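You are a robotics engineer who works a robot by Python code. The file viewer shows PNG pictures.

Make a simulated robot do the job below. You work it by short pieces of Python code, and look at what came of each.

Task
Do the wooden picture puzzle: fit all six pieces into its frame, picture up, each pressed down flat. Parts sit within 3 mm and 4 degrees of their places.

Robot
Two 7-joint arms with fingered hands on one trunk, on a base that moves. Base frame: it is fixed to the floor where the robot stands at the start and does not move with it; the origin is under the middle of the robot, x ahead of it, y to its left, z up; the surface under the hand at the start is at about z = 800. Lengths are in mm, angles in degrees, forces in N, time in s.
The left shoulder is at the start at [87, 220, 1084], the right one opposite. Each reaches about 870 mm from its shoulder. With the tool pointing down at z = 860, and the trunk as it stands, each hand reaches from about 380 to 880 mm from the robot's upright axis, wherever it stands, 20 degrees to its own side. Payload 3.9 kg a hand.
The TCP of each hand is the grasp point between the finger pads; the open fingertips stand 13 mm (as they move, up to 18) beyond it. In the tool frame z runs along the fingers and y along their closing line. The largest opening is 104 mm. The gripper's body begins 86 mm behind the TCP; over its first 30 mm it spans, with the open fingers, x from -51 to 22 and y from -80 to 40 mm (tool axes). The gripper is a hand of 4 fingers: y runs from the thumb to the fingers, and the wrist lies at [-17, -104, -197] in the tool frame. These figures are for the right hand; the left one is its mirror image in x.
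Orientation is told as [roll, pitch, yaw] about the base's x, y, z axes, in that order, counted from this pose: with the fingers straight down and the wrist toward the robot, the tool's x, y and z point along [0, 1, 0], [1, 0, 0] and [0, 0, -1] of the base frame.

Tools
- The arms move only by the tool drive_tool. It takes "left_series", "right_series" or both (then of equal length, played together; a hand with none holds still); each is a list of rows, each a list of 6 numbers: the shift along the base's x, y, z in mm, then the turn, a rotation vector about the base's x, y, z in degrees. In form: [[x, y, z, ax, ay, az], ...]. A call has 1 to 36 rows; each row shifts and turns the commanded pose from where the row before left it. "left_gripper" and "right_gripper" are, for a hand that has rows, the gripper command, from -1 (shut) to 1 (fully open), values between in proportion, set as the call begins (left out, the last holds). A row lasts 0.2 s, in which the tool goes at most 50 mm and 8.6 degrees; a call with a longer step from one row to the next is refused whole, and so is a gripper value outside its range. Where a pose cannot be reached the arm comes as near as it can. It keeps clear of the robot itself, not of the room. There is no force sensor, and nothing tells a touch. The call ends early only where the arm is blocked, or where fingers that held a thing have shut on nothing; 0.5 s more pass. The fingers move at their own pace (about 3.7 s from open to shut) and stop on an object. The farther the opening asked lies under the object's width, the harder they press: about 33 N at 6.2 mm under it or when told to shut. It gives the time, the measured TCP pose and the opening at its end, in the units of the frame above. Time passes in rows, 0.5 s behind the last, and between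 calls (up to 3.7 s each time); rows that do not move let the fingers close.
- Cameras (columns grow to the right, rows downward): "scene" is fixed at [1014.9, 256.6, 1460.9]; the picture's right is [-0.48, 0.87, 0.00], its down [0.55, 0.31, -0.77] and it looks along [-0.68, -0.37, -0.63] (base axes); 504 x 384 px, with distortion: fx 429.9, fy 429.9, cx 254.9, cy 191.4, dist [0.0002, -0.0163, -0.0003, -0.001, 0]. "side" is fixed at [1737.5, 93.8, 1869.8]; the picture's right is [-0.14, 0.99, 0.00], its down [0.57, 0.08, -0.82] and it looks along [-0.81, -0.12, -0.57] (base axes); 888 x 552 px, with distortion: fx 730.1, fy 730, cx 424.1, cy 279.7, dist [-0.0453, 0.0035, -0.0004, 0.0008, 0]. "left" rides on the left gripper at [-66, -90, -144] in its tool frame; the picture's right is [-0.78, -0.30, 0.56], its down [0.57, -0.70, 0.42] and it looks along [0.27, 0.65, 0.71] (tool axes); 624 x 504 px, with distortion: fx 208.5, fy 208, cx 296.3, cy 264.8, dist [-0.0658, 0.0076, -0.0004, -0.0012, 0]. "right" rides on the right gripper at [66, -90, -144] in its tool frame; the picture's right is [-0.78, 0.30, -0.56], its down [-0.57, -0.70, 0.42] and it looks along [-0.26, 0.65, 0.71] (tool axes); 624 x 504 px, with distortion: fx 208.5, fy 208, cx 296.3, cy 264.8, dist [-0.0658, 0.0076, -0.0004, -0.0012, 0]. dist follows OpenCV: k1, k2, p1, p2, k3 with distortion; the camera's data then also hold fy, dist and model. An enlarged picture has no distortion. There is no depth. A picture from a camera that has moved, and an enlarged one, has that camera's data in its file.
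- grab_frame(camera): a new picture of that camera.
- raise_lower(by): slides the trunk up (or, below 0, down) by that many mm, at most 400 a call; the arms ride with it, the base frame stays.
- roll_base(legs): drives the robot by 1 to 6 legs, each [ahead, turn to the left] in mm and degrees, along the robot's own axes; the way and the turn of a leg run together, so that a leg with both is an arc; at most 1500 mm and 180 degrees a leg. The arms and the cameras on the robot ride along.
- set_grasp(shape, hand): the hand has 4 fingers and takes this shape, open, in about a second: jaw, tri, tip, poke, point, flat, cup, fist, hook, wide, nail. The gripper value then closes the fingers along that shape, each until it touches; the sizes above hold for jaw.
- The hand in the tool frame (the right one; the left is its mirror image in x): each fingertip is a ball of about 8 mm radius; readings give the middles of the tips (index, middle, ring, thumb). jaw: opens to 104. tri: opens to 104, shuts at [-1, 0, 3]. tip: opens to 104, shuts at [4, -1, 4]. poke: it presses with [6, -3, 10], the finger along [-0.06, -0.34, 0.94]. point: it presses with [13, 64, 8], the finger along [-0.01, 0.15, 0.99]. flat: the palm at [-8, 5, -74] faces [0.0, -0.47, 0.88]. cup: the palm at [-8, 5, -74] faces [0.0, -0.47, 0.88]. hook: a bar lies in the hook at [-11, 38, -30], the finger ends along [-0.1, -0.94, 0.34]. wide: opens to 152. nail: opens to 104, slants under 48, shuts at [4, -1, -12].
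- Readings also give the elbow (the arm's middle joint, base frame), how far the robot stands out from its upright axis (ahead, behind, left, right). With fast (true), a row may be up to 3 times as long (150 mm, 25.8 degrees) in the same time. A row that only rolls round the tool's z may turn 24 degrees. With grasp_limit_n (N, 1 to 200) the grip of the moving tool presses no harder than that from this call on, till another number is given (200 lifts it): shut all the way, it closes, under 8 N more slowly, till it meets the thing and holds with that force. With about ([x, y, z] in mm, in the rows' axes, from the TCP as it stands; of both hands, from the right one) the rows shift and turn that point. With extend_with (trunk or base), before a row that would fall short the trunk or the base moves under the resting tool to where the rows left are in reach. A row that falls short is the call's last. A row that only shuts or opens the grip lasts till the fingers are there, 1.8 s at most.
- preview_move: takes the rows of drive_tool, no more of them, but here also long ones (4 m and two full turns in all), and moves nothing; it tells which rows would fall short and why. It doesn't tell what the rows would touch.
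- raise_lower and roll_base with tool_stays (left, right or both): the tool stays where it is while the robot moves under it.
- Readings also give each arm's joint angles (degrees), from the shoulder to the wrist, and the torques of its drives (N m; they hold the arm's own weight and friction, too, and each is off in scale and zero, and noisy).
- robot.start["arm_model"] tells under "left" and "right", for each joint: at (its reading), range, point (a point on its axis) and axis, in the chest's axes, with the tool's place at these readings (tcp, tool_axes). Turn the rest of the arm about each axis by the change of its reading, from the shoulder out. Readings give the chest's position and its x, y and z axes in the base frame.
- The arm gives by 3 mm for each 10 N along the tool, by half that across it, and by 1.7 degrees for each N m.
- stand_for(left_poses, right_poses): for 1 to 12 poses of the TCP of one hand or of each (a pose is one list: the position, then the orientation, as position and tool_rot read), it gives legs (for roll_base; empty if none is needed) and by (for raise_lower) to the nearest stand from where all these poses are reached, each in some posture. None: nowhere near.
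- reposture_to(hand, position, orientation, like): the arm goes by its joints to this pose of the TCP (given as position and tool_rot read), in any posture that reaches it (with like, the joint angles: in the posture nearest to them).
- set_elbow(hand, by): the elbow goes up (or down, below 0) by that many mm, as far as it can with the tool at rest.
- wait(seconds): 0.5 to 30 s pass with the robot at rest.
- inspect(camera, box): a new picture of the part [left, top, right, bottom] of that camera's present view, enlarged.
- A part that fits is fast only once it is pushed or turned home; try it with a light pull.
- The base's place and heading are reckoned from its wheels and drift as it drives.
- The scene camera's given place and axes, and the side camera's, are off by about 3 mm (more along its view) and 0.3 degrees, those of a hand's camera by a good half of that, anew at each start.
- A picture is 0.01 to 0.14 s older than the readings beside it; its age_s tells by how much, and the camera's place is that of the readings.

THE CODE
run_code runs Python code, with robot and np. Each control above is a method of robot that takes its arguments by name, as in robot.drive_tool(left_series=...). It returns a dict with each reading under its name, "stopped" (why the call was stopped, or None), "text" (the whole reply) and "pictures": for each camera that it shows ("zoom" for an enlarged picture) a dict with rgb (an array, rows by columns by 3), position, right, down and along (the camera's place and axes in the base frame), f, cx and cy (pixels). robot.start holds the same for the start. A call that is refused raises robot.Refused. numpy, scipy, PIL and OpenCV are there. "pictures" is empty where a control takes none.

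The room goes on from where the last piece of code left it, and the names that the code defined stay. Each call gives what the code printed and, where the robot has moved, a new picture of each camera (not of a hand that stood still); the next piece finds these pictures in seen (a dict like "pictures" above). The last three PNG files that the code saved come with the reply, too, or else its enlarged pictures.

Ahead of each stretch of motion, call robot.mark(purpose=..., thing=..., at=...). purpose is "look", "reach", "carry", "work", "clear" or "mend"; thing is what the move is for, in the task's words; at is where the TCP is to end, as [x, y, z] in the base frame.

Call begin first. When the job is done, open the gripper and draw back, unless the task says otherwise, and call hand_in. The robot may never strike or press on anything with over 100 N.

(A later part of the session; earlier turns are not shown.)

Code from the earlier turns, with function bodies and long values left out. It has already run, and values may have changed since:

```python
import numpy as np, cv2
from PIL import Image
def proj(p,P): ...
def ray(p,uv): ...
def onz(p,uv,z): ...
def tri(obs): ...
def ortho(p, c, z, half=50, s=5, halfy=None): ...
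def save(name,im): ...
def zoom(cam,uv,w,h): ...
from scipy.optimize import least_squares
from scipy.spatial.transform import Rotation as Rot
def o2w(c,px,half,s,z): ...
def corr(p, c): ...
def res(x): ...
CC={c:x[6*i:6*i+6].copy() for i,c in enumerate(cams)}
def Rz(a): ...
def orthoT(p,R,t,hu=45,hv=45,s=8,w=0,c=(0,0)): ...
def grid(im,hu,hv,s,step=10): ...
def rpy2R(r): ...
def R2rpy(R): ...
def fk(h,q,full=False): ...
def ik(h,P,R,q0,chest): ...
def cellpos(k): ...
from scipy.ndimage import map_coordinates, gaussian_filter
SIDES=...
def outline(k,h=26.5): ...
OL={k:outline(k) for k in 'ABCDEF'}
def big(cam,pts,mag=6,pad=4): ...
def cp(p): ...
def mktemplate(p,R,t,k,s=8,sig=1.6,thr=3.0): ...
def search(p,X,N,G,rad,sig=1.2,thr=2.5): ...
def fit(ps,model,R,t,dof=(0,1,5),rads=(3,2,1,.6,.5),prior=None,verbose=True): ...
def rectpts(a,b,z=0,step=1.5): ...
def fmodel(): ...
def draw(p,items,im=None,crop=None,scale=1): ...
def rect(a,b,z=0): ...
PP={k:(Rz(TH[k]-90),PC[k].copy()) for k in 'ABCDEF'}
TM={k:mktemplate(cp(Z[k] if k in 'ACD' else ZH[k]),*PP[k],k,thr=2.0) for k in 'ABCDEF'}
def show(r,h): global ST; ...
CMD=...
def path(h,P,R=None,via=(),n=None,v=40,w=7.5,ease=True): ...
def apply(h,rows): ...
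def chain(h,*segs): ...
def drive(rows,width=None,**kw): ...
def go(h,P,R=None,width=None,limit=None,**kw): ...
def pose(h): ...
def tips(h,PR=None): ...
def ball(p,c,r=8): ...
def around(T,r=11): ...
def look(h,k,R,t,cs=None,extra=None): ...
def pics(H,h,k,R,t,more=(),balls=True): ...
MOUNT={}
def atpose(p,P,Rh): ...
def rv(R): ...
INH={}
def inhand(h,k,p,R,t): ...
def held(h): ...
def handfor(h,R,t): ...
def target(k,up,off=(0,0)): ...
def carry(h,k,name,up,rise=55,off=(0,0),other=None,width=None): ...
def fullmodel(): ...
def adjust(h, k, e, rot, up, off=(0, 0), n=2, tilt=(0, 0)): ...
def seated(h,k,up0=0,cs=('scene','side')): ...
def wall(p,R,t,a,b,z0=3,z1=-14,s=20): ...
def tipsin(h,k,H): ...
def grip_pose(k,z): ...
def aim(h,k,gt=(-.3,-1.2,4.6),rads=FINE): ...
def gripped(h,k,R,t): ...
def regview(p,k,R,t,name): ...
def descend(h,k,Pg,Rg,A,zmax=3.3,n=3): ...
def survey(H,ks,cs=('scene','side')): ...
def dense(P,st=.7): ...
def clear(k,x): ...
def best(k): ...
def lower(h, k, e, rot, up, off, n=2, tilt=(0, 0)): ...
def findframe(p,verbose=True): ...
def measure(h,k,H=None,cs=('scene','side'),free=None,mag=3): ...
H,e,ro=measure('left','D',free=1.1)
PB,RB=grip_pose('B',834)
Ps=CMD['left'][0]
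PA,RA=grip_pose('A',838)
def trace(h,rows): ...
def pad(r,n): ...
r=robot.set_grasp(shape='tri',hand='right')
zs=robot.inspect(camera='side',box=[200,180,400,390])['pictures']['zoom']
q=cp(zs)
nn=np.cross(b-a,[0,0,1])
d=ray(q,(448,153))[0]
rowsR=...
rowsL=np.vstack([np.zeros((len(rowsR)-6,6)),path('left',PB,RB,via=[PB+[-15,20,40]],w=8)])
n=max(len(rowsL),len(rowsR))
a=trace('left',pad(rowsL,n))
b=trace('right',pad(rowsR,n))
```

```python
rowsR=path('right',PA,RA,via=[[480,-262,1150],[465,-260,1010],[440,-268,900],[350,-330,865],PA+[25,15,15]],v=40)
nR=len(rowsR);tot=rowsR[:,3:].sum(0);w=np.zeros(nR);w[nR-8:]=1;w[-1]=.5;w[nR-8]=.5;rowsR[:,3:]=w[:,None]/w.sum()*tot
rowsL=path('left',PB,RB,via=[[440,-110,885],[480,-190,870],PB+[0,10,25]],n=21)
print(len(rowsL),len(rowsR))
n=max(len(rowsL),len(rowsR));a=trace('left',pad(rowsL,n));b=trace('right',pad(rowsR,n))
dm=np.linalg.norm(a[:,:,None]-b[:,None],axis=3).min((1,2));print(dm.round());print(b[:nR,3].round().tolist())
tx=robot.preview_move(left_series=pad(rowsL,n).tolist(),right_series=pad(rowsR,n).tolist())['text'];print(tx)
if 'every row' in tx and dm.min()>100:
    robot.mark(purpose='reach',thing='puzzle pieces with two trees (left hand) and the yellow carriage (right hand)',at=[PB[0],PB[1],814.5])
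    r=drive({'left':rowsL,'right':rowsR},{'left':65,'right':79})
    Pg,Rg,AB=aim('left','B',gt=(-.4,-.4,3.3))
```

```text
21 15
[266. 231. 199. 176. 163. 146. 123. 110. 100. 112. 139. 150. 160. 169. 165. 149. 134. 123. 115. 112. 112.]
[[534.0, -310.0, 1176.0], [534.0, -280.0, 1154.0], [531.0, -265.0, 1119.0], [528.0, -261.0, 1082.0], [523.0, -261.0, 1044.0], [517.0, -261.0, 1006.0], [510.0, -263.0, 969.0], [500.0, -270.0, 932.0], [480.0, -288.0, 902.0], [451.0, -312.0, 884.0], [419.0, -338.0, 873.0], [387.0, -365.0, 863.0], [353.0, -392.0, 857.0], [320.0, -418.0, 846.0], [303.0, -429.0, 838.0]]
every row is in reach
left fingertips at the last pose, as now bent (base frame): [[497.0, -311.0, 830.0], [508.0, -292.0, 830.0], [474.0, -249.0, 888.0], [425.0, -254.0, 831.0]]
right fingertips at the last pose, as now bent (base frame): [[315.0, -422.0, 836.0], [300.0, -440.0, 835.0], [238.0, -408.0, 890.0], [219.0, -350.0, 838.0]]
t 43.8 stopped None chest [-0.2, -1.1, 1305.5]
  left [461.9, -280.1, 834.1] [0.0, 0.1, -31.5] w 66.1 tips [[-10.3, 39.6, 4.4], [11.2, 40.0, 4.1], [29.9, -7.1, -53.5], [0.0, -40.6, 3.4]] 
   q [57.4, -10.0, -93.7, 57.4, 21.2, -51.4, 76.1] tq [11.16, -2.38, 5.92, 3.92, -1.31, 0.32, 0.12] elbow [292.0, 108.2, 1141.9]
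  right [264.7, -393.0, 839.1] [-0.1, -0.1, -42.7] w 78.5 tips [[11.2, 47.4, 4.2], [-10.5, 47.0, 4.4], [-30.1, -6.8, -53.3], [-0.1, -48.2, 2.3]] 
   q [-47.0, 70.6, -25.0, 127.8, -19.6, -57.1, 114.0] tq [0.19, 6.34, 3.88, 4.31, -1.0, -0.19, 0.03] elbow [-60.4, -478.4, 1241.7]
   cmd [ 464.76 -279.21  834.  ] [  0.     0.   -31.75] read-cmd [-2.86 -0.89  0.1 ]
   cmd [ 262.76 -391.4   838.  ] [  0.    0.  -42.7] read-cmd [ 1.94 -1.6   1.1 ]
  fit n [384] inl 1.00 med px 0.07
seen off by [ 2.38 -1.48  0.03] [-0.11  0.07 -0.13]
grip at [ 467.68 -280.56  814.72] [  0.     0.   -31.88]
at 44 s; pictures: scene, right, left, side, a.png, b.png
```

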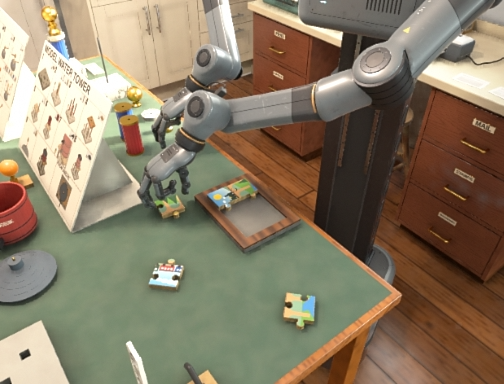

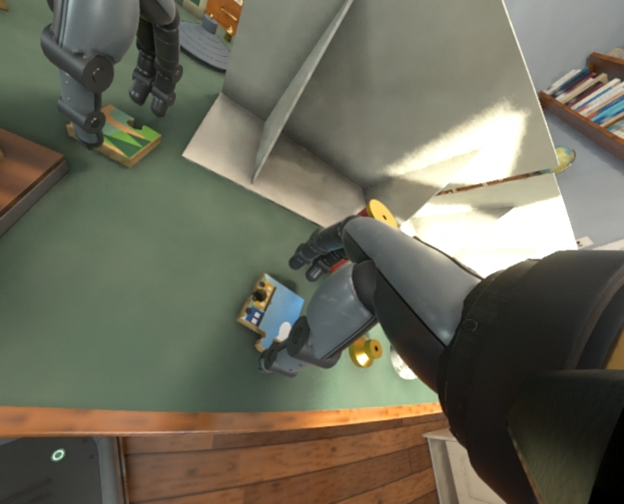

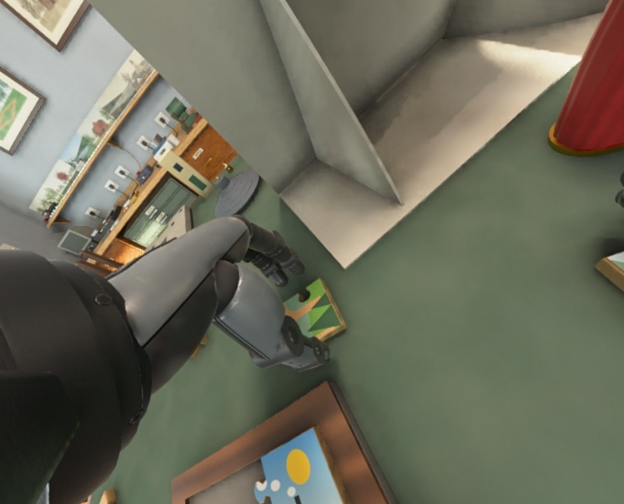

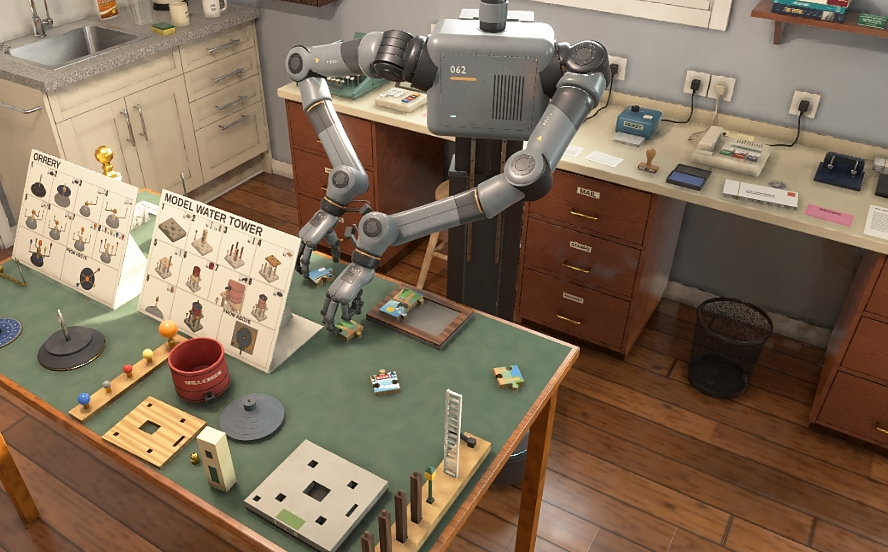

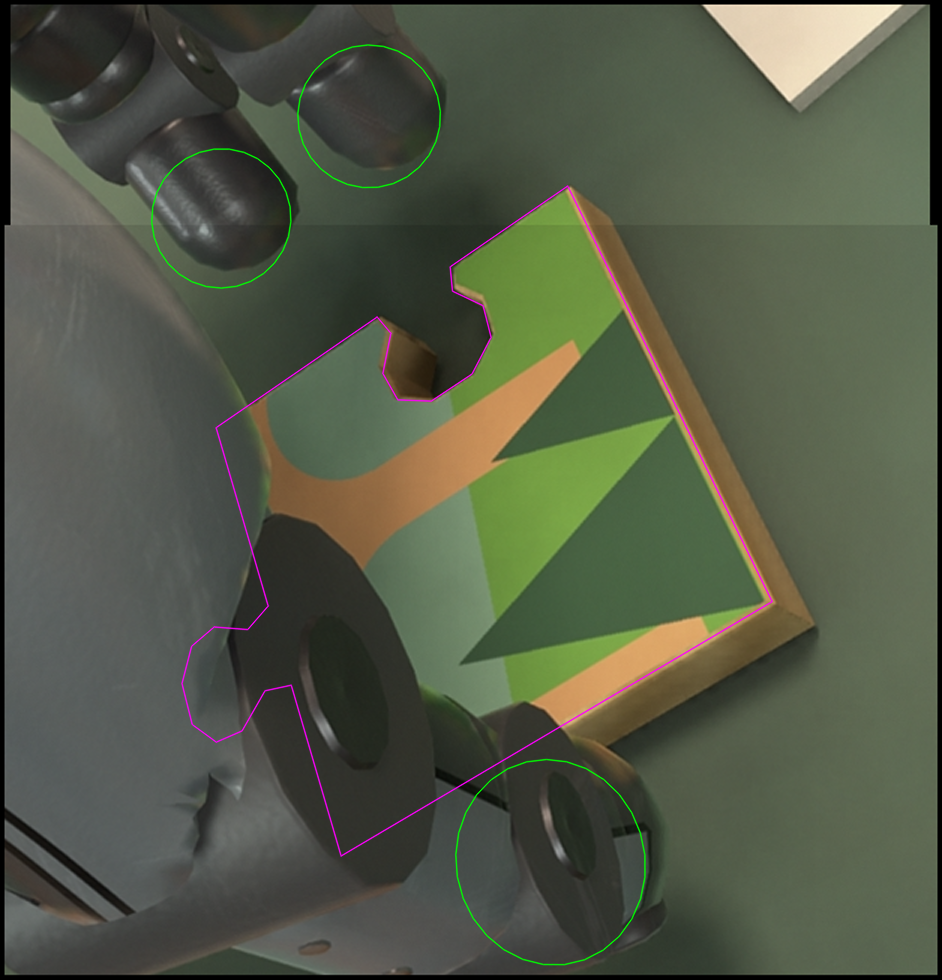

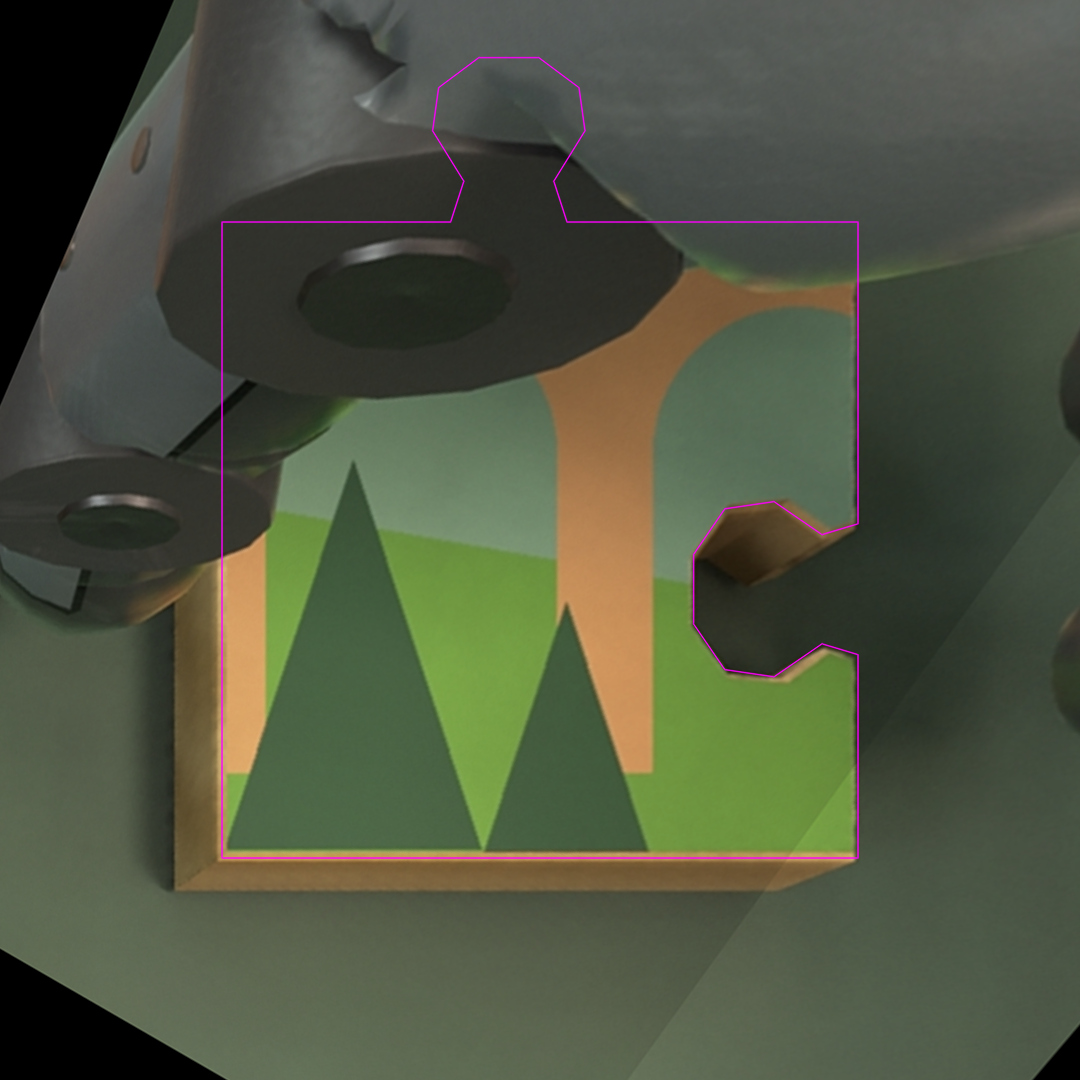

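```python
TM['B']['X']=TM['B']['X']+[0,-.12,0]
PgB,RgB=Pg,Rg
PgA,RgA,AA=aim('right','A',gt=(0,-.5,3.3))
P,Rh=pose('right');p=robot.grab_frame(camera='right')['pictures']['right'];print('mount now',Rh.T@(p['position']-P),'used',MOUNT['right'][0],MOUNT['right'][1]@CC['right'][:3],'left',MOUNT['left'][0],MOUNT['left'][1]@CC['left'][:3])
q=cp(big('side',np.vstack([OL['A']@PP['A'][0].T+PP['A'][1],around(tips('right'))])))
save('c.png',draw(q,[(OL['A']@PP['A'][0].T+PP['A'][1],(255,0,255))]+[(ball(q,x),(0,255,0)) for h in CMD for x in tips(h,CMD[h])],scale=2))
```

```text
fit n [474] inl 0.72 med px 0.44
seen off by [-2.35  2.42  0.39] [ 1.08  0.21 -0.22]
grip at [ 260.78 -389.29  815.13] [  0.     0.   -42.92]
mount now [  66.91  -89.76 -143.07] used [  67.3  -89.7 -145.1] [-0.11 -1.45  0.37] left [ -67.15  -89.45 -143.17] [ 0.05  0.31 -1.45]
at 44 s; pictures: a.png, b.png, c.png
```

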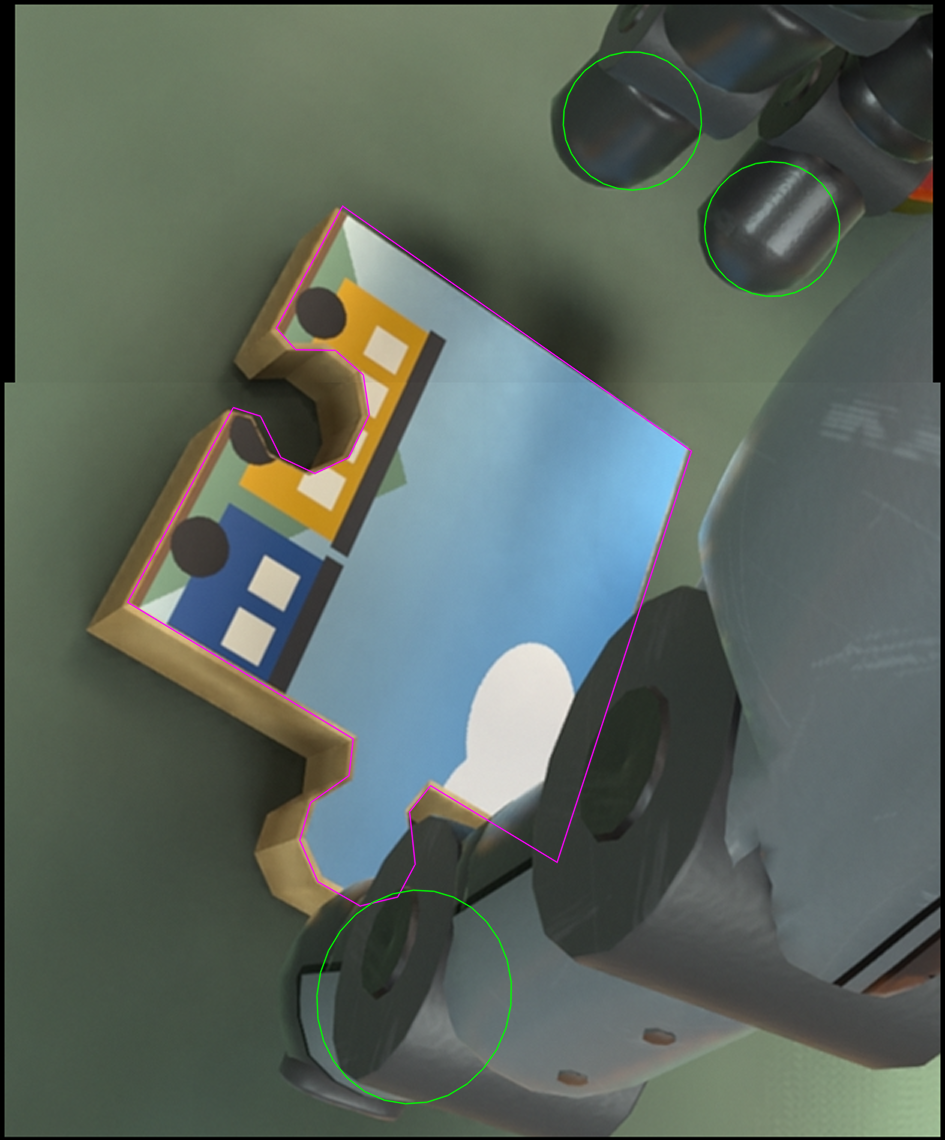

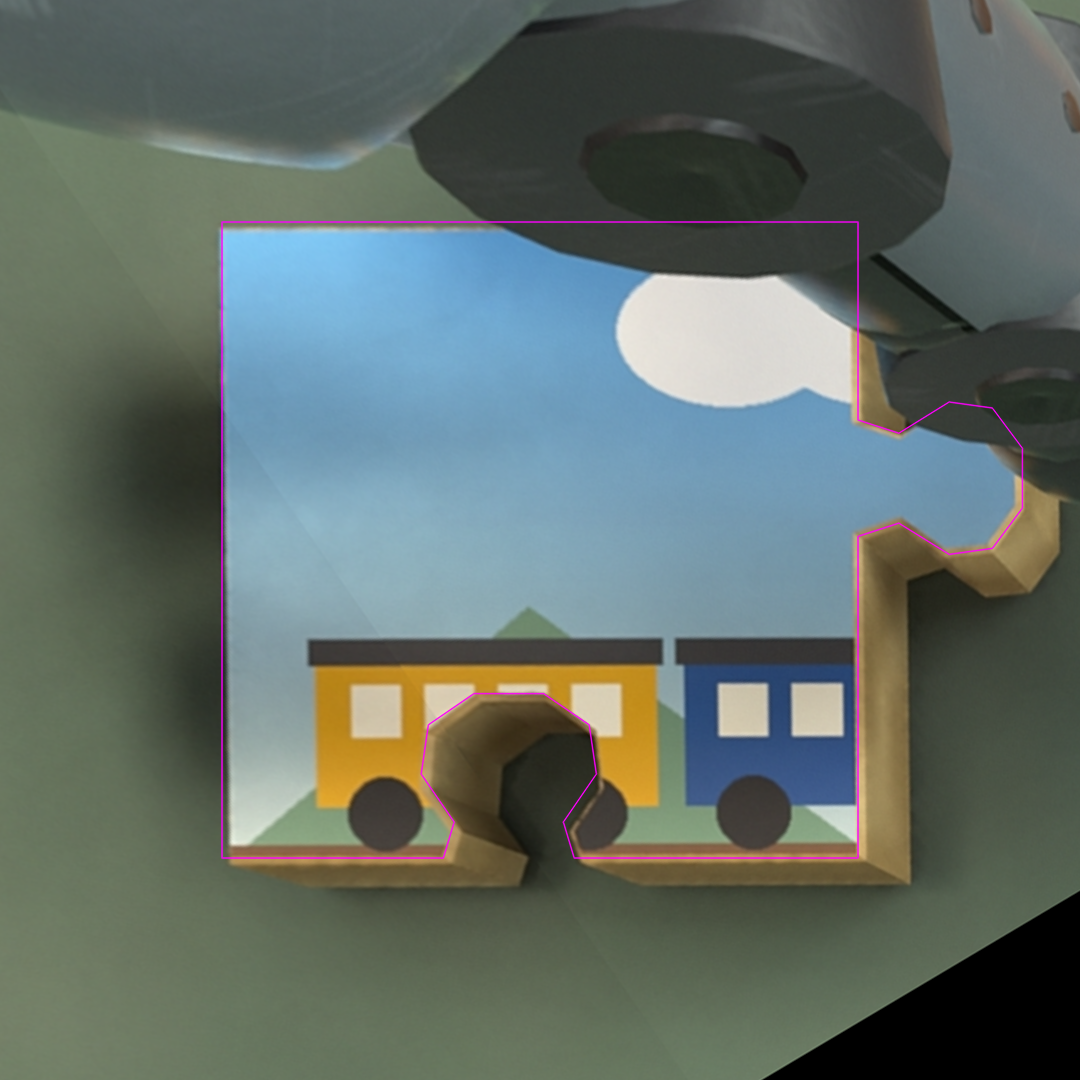

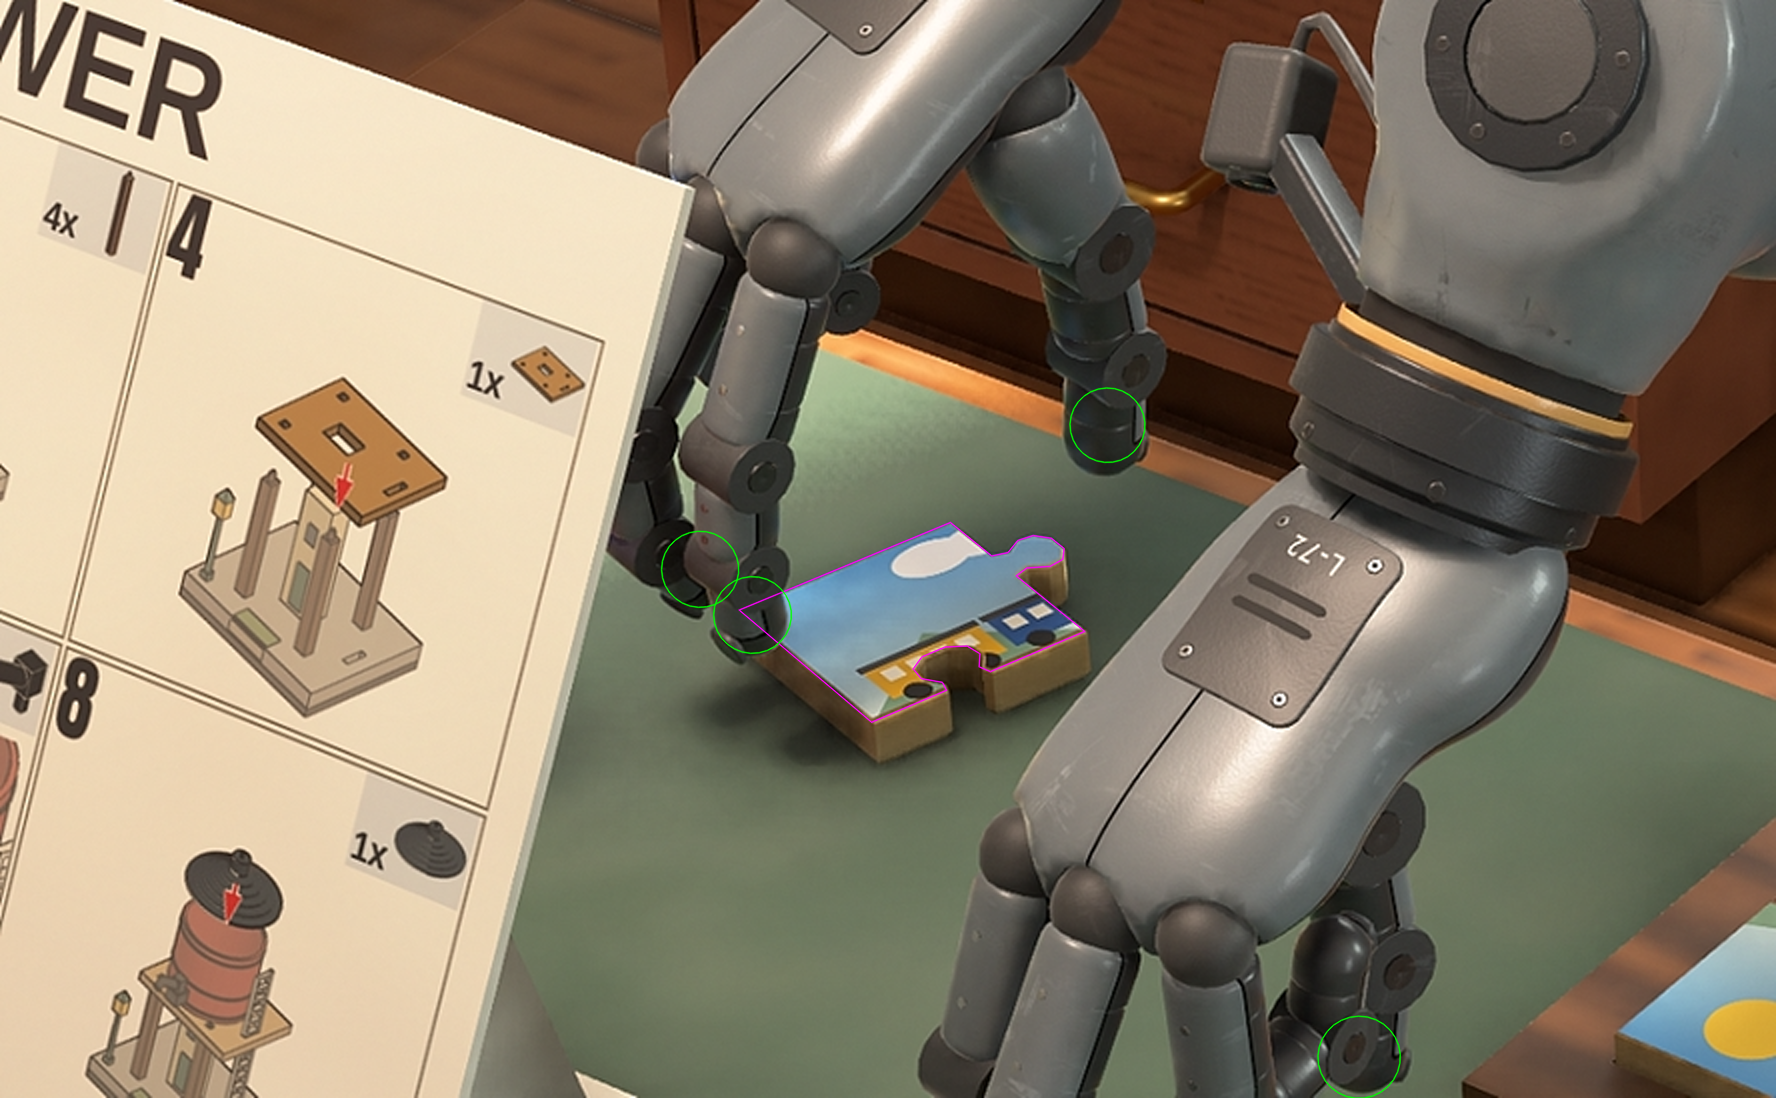

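```python
def register(p,k,R,t,segs,dof=(0,1,2,5)):
    # segs: (axis, sign, from, to) stretches of the picture's border; find where the picture colour ends
    hp=26.12
    for it in range(3):
        ob=[]
        for ax,sg,a,b in segs:
            for s in np.arange(a,b,1.):
                d=np.arange(-1.6,1.0,.04);X=np.zeros((len(d),3));X[:,ax]=sg*(hp+d);X[:,1-ax]=s
                uv=proj(p,X@R.T+t);pr=np.stack([map_coordinates(p['rgb'][...,c].astype(float),uv[:,::-1].T,order=1) for c in range(3)],1)
                g=np.linalg.norm(gaussian_filter(pr,(3,0),order=(1,0)),axis=1);pk=[i for i in range(8,len(g)-1) if g[i]>g[i-1] and g[i]>=g[i+1] and g[i]>max(1.2,.45*g.max())]
                if pk: ob.append((ax,sg,uv[pk[0]]))
        D=ray(p,[o[2] for o in ob]);ax=np.array([o[0] for o in ob]);sg=np.array([o[1] for o in ob])
        def un(x):
            v=np.zeros(6);v[list(dof)]=x;return Rot.from_rotvec(v[3:],degrees=True).as_matrix()@R,t+v[:3]
        def f(x):
            R2,t2=un(x);o=R2.T@(p['position']-t2);d=D@R2;Q=o-d*(o[2]/d[:,2:]);return Q[np.arange(len(Q)),ax]*sg-hp
        s=least_squares(f,np.zeros(len(dof)),loss='cauchy',f_scale=.1);R,t=un(s.x)
    print('reg',len(ob),np.median(abs(s.fun)));return R,t
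p,R2,t2=AA;R2=Rz(rv(R2)[2])
R3,t3=register(p,'A',R2,t2,[(0,-1,-24,24),(1,1,-24,-5),(0,1,-24,-1),(0,1,12,17),(1,-1,-24,-10),(1,-1,6,24)],dof=range(6));print(t3-PP['A'][1],rv(R3@PP['A'][0].T))
T=mktemplate(p,R3,t3,'A',thr=2.0);ok=(T['X'][:,1]<20)&(T['X'][:,0]<25)&~((T['X'][:,0]>18)&(T['X'][:,1]>15));TM['A']={k:v[ok] for k,v in T.items()};print(ok.sum())
PgA,RgA,AA=aim('right','A',gt=(1.3,-.6,3.3))
```

```text
reg 127 0.038792013989162655
[-2.05  0.12 -2.95] [-0.47 -1.33  0.52]
464
  fit n [434] inl 0.99 med px 0.03
seen off by [-2.05  0.12 -2.95] [-0.48 -1.33  0.52]
grip at [ 260.28 -392.73  811.53] [  0.     0.   -42.18]
at 44 s; pictures: a.png, b.png
```

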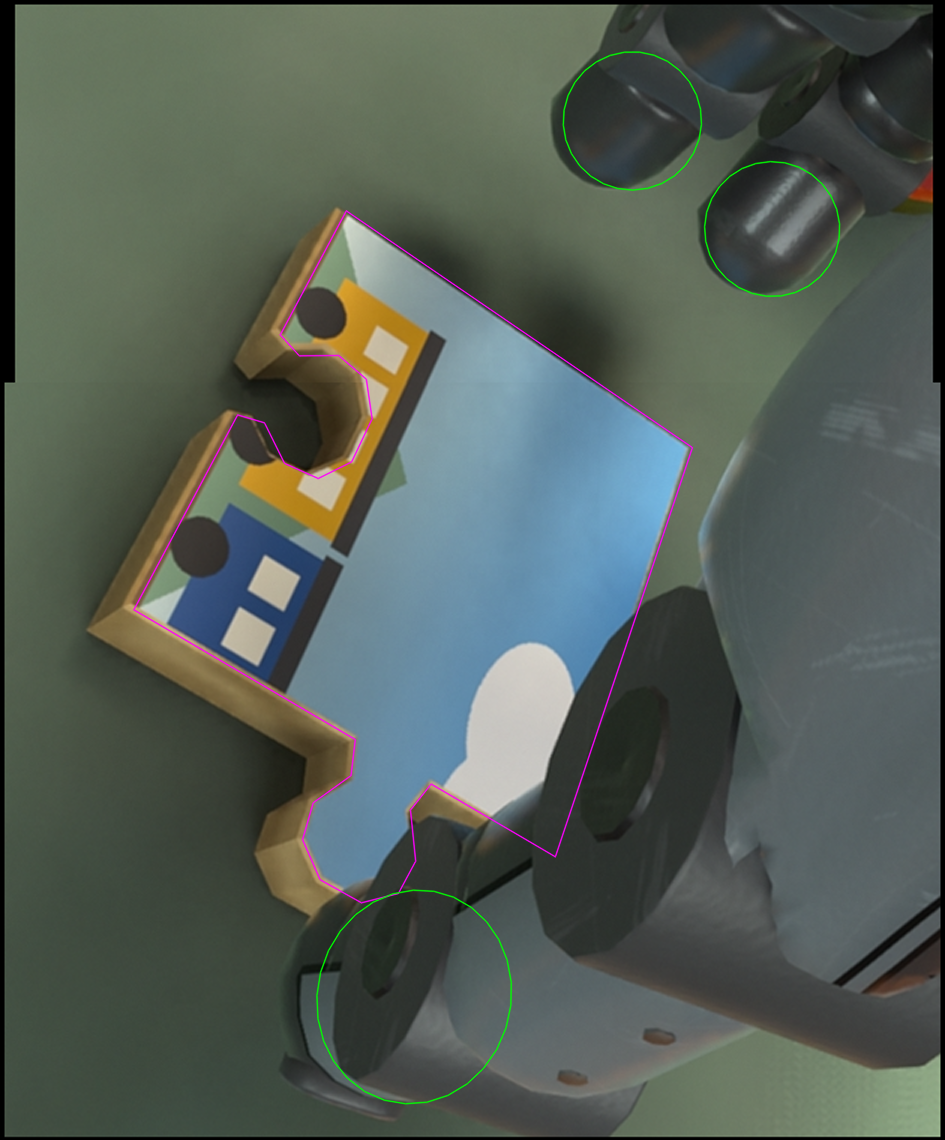

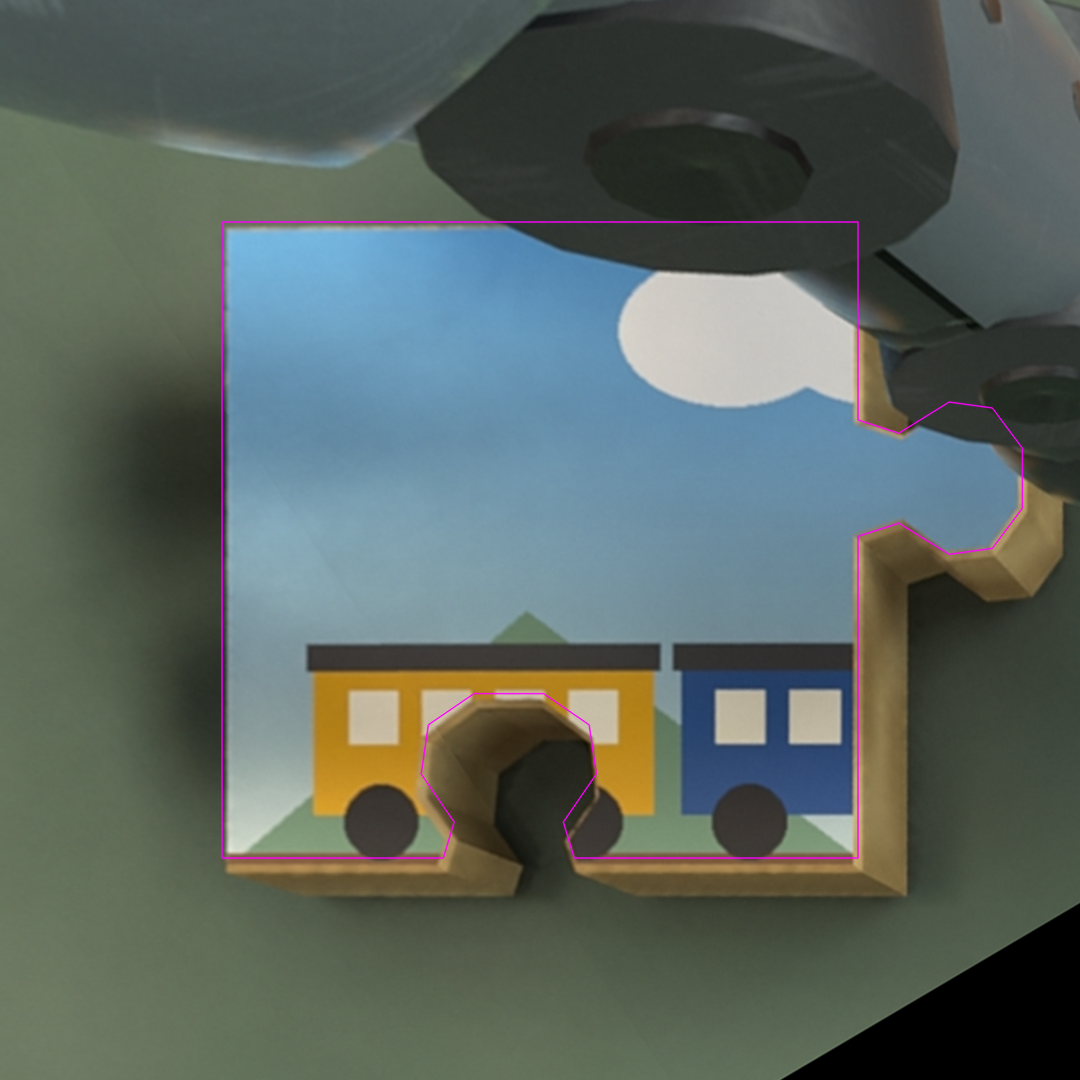

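```python
def register(p,k,R,t,segs,dof=(0,1,2,5)):
    for it in range(3):
        ob=[]
        for ax,sg,a,b,*hp in segs:
            hp=hp[0] if hp else 26.12
            for s in np.arange(a,b,1.):
                d=np.arange(-1.6,1.0,.04);X=np.zeros((len(d),3));X[:,ax]=sg*(hp+d);X[:,1-ax]=s
                uv=proj(p,X@R.T+t);pr=np.stack([map_coordinates(p['rgb'][...,c].astype(float),uv[:,::-1].T,order=1) for c in range(3)],1)
                g=np.linalg.norm(gaussian_filter(pr,(3,0),order=(1,0)),axis=1);pk=[i for i in range(8,len(g)-1) if g[i]>g[i-1] and g[i]>=g[i+1] and g[i]>max(1.2,.45*g.max())]
                if pk: ob.append((ax,sg,uv[pk[0]],hp))
        D=ray(p,[o[2] for o in ob]);ax=np.array([o[0] for o in ob]);sg=np.array([o[1] for o in ob]);hp=np.array([o[3] for o in ob])
        def un(x):
            v=np.zeros(6);v[list(dof)]=x;return Rot.from_rotvec(v[3:],degrees=True).as_matrix()@R,t+v[:3]
        def f(x):
            R2,t2=un(x);o=R2.T@(p['position']-t2);d=D@R2;Q=o-d*(o[2]/d[:,2:]);return Q[np.arange(len(Q)),ax]*sg-hp
        s=least_squares(f,np.zeros(len(dof)),loss='cauchy',f_scale=.1);R,t=un(s.x)
    print('reg',len(ob),np.median(abs(s.fun)));return R,t
R3,t3=register(p,'A',R2,t2,[(0,-1,-24,24),(1,1,-24,-5),(0,1,-24,-1),(0,1,12,17),(1,-1,-25,-17,25.3),(1,-1,8,14,25.3),(1,-1,21,25,25.3)],dof=range(6));print(t3-PP['A'][1],rv(R3@PP['A'][0].T))
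T=mktemplate(p,R3,t3,'A',thr=2.0);ok=(T['X'][:,1]<20)&(T['X'][:,0]<25)&~((T['X'][:,0]>18)&(T['X'][:,1]>15));TM['A']={k:v[ok] for k,v in T.items()};print(ok.sum())
PgA,RgA,AA=aim('right','A',gt=(1.3,-.6,3.3))
R4,t4=fit([q],TM['A'],*PP['A']);print(t4-PP['A'][1],rv(R4@PP['A'][0].T))
```

```text
reg 113 0.00368825973391651
[-2.11  1.93 -0.49] [0.12 0.09 0.2 ]
477
  fit n [463] inl 1.00 med px 0.03
seen off by [-2.12  1.94 -0.48] [0.13 0.1  0.2 ]
grip at [ 260.2  -390.86  814.23] [  0.    0.  -42.5]
  fit n [427] inl 0.96 med px 0.13
[-0.18  0.19  0.  ] [0.   0.   0.31]
at 44 s; pictures: a.png, b.png
```

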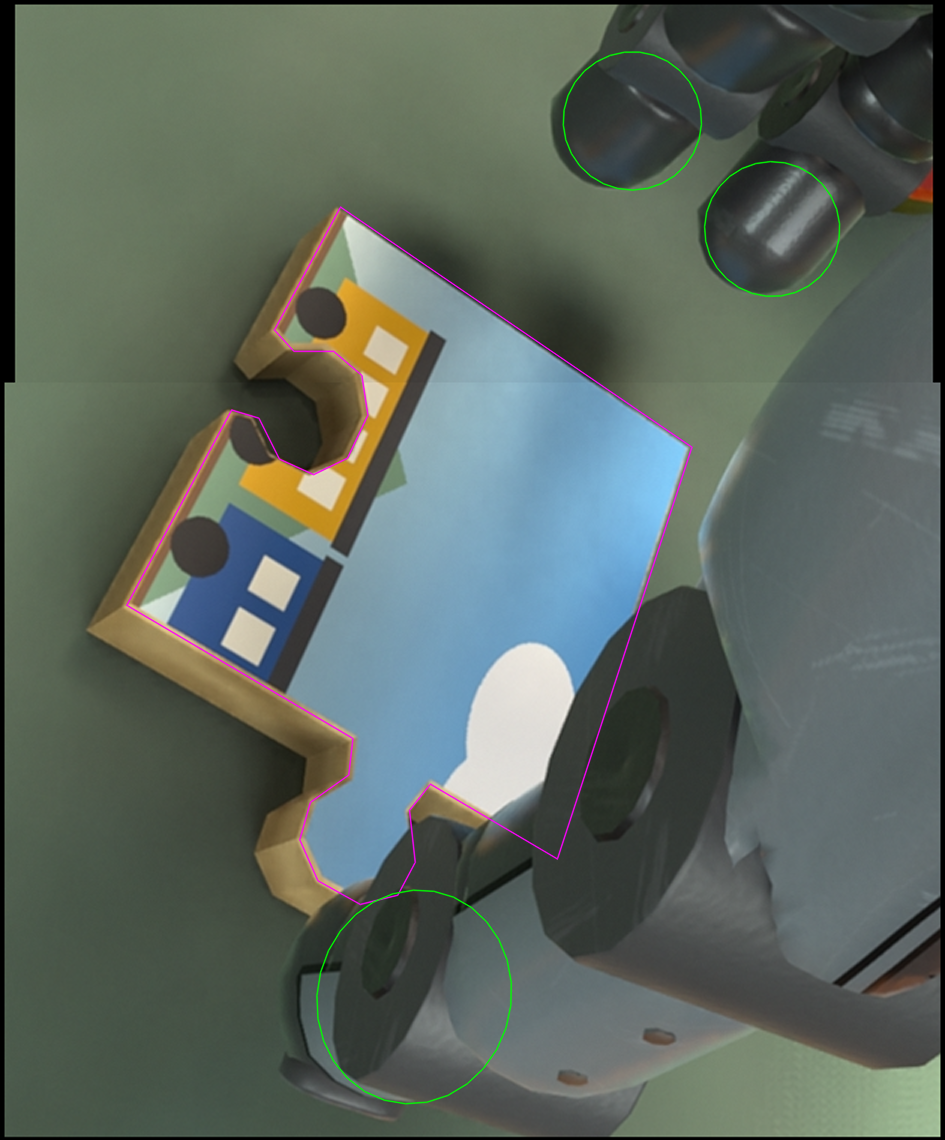

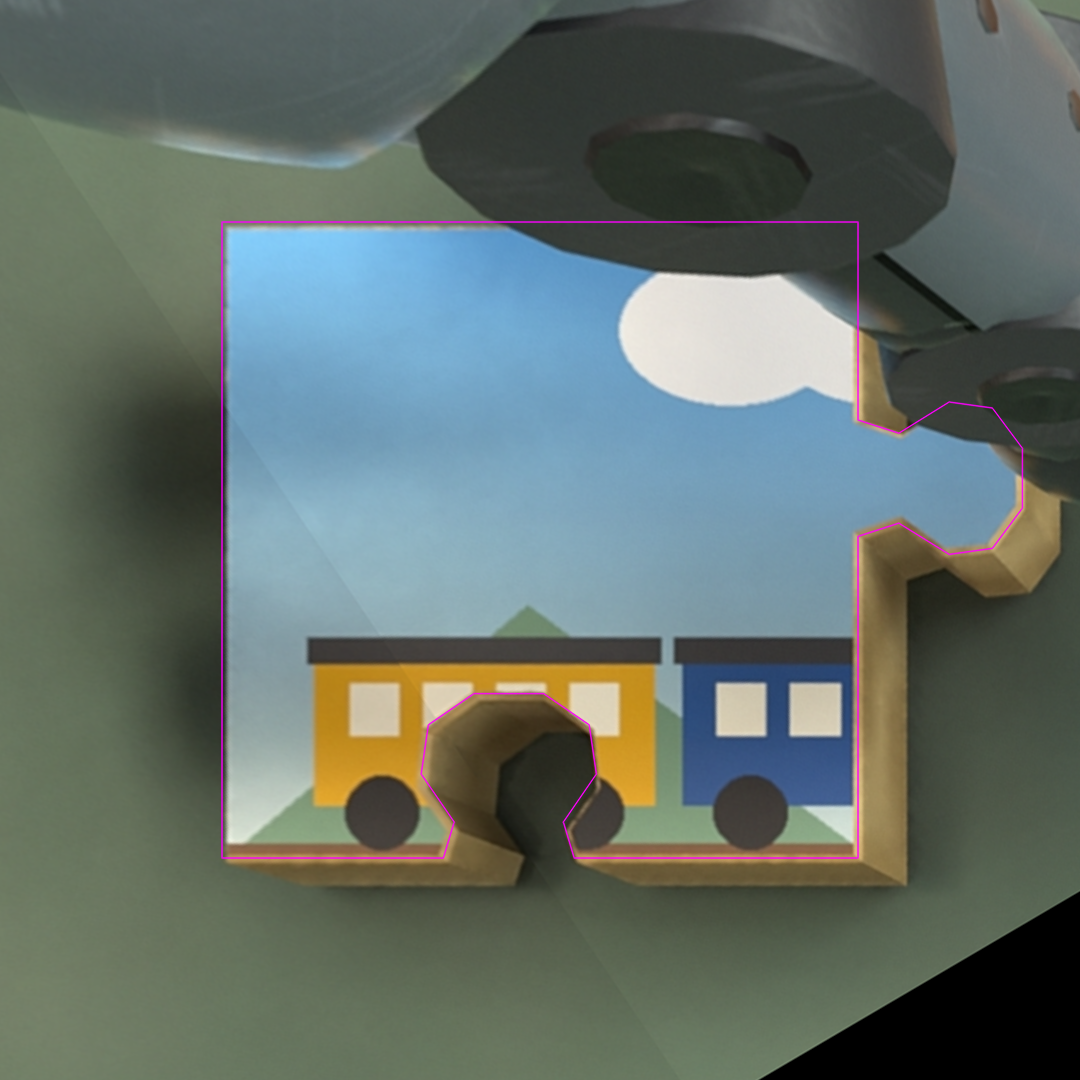

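```python
SIDES['A']['b']=(-1,-2.42);SIDES['B']['t']=(1,-2.42);OL={k:outline(k) for k in 'ABCDEF'}
r=drive({'left':path('left',PgB,RgB,n=3),'right':path('right',PgA,RgA,n=3)})
gripped('left','B',*AB[1:]);gripped('right','A',*AA[1:])
if INH['left'][1][2]<4.0 and INH['right'][1][2]<4.3:
    r=drive({h:np.zeros((1,6)) for h in CMD},{h:0 for h in CMD},grasp_limit_n=8)
    gripped('left','B',*held('left'));Image.open('a.png').save('b.png');gripped('right','A',*held('right'))
```

```text
t 44.9 stopped None chest [-0.6, 1.0, 1305.3]
  left [467.3, -277.7, 815.7] [0.1, 0.3, -31.6] w 66.1 tips [[-10.3, 39.6, 4.4], [11.2, 40.0, 4.1], [29.9, -7.1, -53.5], [0.0, -40.6, 3.4]] 
   q [58.8, -12.3, -98.5, 51.6, 23.9, -46.7, 78.4] tq [10.73, -3.16, 5.6, 2.62, -1.23, 0.31, 0.06] elbow [290.1, 98.0, 1140.6]
  right [262.7, -391.1, 815.8] [-0.1, -0.1, -42.7] w 78.5 tips [[11.2, 47.4, 4.2], [-10.5, 47.0, 4.4], [-30.1, -6.8, -53.3], [-0.1, -48.2, 2.3]] 
   q [-44.0, 67.1, -28.4, 123.4, -22.1, -55.8, 114.0] tq [-0.84, 7.33, 4.36, 4.91, -0.88, -0.24, 0.04] elbow [-64.4, -472.1, 1222.3]
   cmd [ 467.68 -280.56  814.72] [  0.     0.   -31.88] read-cmd [-0.38  2.86  0.98]
   cmd [ 260.2  -390.86  814.23] [  0.    0.  -42.5] read-cmd [ 2.5  -0.24  1.57]
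  fit n [346] inl 0.99 med px 0.08
  in hand [ 1.33 -1.51  3.95] tilt [ 0.02 -0.35] tips in piece [[41.1, -11.6, -0.5], [41.5, 9.9, -0.1], [-39.1, -1.4, 0.6]]
  fit n [431] inl 0.99 med px 0.08
  in hand [5.65 6.81 4.19] tilt [-0.09 -0.06] tips in piece [[-40.6, -5.4, -0.1], [-40.2, 16.3, -0.3], [55.0, 5.6, 2.0]]
t 46.6 stopped None chest [-0.6, 0.8, 1305.3]
  left [467.4, -277.9, 815.3] [0.1, 0.3, -31.6] w 47.4 tips [[-10.6, 31.4, 3.2], [10.7, 31.1, 3.7], [30.1, -6.8, -59.4], [-0.2, -33.3, 3.4]] 
   q [58.8, -12.4, -98.5, 51.5, 23.9, -46.7, 78.4] tq [11.05, -2.82, 5.74, 2.91, -1.17, 0.24, 0.12] elbow [290.1, 98.0, 1140.6]
  right [262.8, -391.3, 815.6] [-0.1, -0.1, -42.7] w 62.5 tips [[10.1, 38.6, 3.9], [-10.6, 39.0, 3.5], [-30.2, -6.5, -60.9], [0.6, -39.4, 2.9]] 
   q [-44.0, 67.1, -28.4, 123.4, -22.1, -55.8, 114.0] tq [-0.49, 7.27, 3.8, 4.72, -0.84, -0.28, 0.02] elbow [-64.4, -472.1, 1222.3]
   cmd [ 467.68 -280.56  814.72] [  0.     0.   -31.88] read-cmd [-0.28  2.66  0.58]
   cmd [ 260.2  -390.86  814.23] [  0.    0.  -42.5] read-cmd [ 2.6  -0.44  1.37]
  fit n [330] inl 1.00 med px 0.08
  in hand [ 1.73 -0.38  3.36] tilt [-0.32 -0.4 ] tips in piece [[31.6, -12.9, 0.2], [31.6, 8.4, -0.1], [-32.9, -1.3, -0.2]]
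  fit n [429] inl 1.00 med px 0.09
  in hand [5.6  5.72 3.79] tilt [-0.32 -0.36] tips in piece [[-32.9, -4.3, -0.3], [-33.2, 16.4, 0.2], [45.2, 4.7, 1.2]]
at 47 s; pictures: scene, right, left, side, b.png, a.png
```

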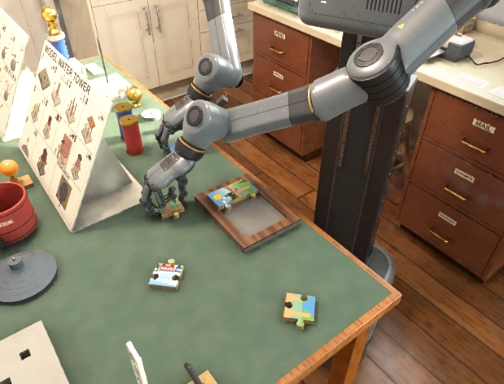

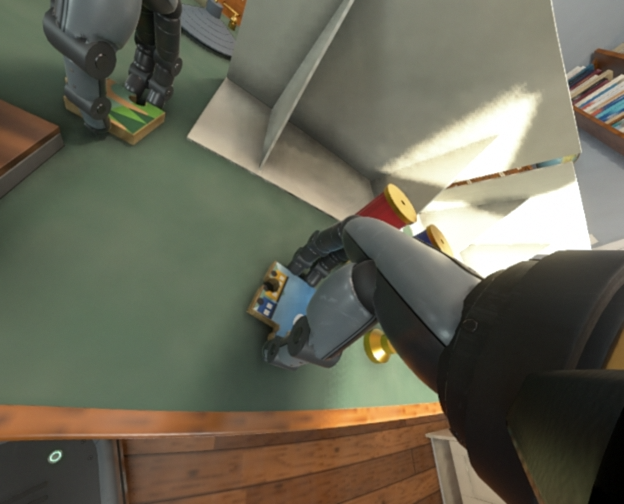

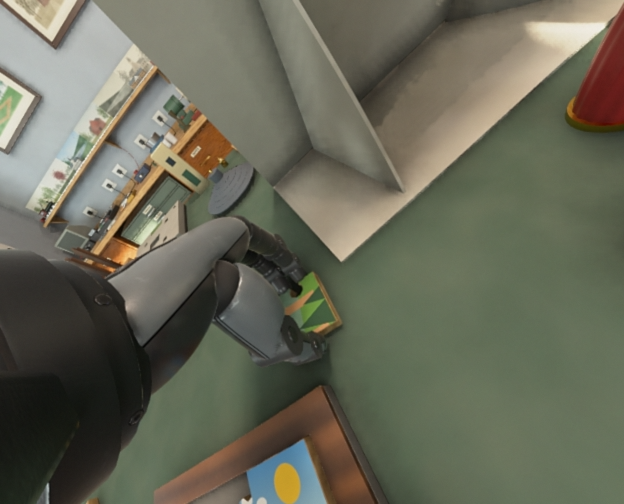

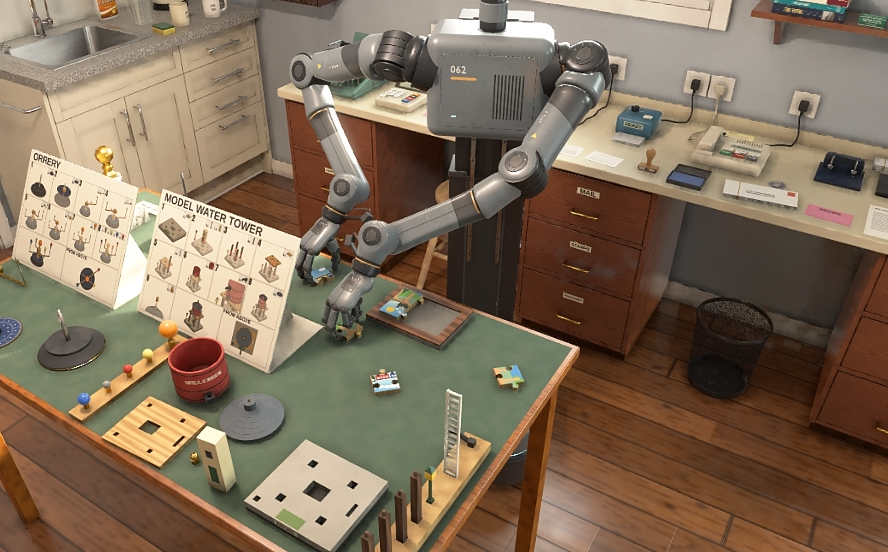

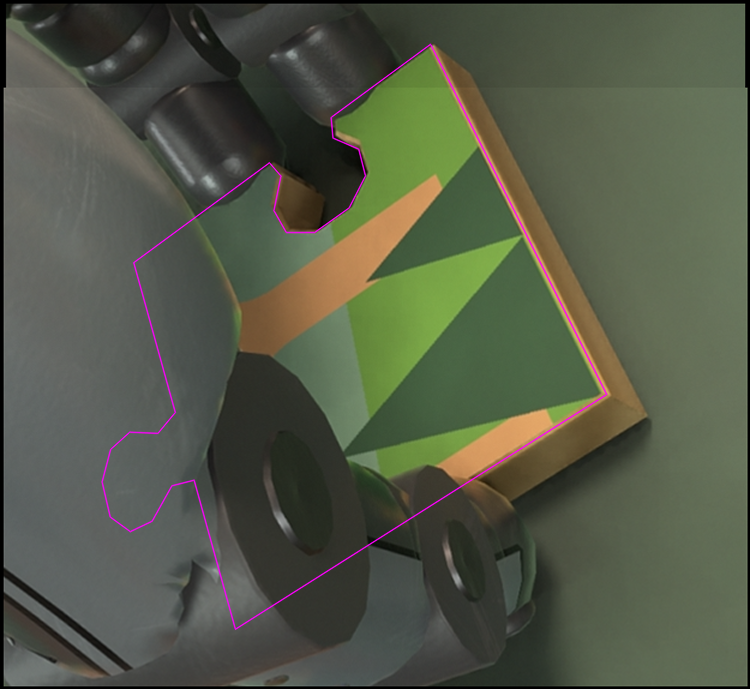

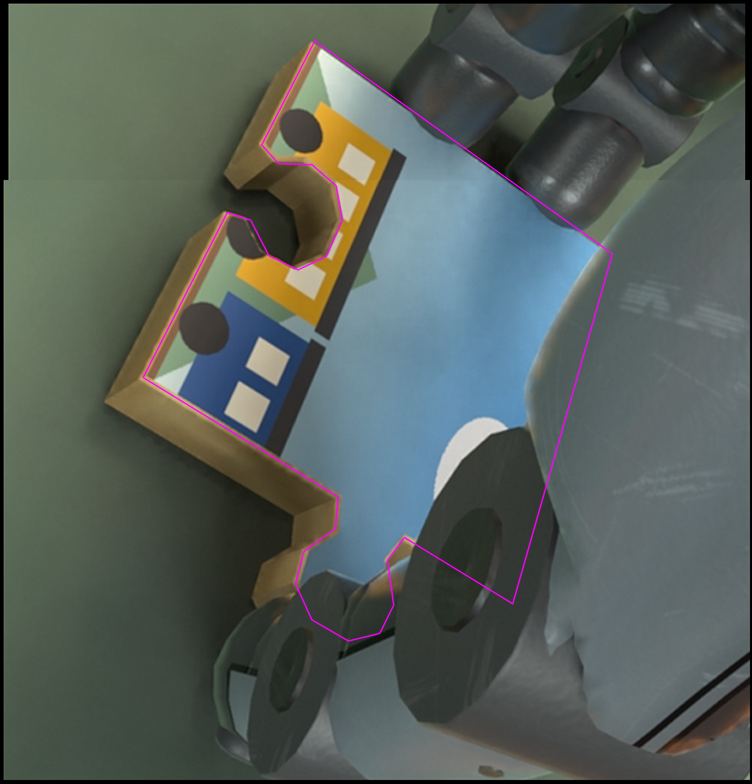

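```python
r=carry('left','B','puzzle piece with two trees',9.5,rise=65,off=(1.9,-1.7))
if r and not r['stopped']: H,e,ro=measure('left','B')
```

```text
15 every row is in reach
left fingertips at the last pose, as now bent (base frame): [[364.0, -79.0, 831.0], [382.0, -88.0, 831.0], [416.0, -61.0, 895.0], [401.0, -24.0, 832.0]]
t 50.2 stopped None chest [1.1, 0.8, 1303.1]
  left [387.3, -54.0, 836.0] [0.4, -0.3, -115.8] w 47.0 tips [[-10.6, 31.4, 3.2], [10.7, 31.1, 3.7], [30.2, -4.5, -63.2], [-0.2, -33.3, 3.4]] 
   q [96.2, 18.9, -141.0, 96.7, 43.6, 19.1, 25.9] tq [13.33, 5.63, 5.12, -0.26, -0.15, 0.64, 0.11] elbow [382.0, 202.8, 1331.3]
   cmd [386.82 -56.24 835.11] [   0.4    -0.31 -116.15] read-cmd [0.48 2.24 0.89]
  frame scores [413, 412, 379, 378, 377, 374, 267, 165, 165] seen off by [-2.16 -2.62 -1.  ] [ 0.05 -0.14 -0.28]
  fit n [332] inl 0.99 med px 0.05
  in hand [ 1.65 -0.41  3.3 ] tilt [-0.08 -0.02] tips in piece [[31.5, -12.9, 0.2], [31.7, 8.4, -0.1], [-32.9, -1.1, -0.3]]
 hand cam: piece - cell (u,v,up) [-1.31 -1.18 10.51] rot [-0.13 -0.03  0.49]
  fit n [428] inl 0.97 med px 0.08
  scene [-1.4  -0.42 10.51] frame [-0.12  0.24  0.  ]
  fit n [455] inl 0.99 med px 0.07
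  side [-1.33 -0.16 10.51] frame [-0.25  0.15  0.  ]
at 50 s; pictures: scene, left, side, a.png, b.png
```

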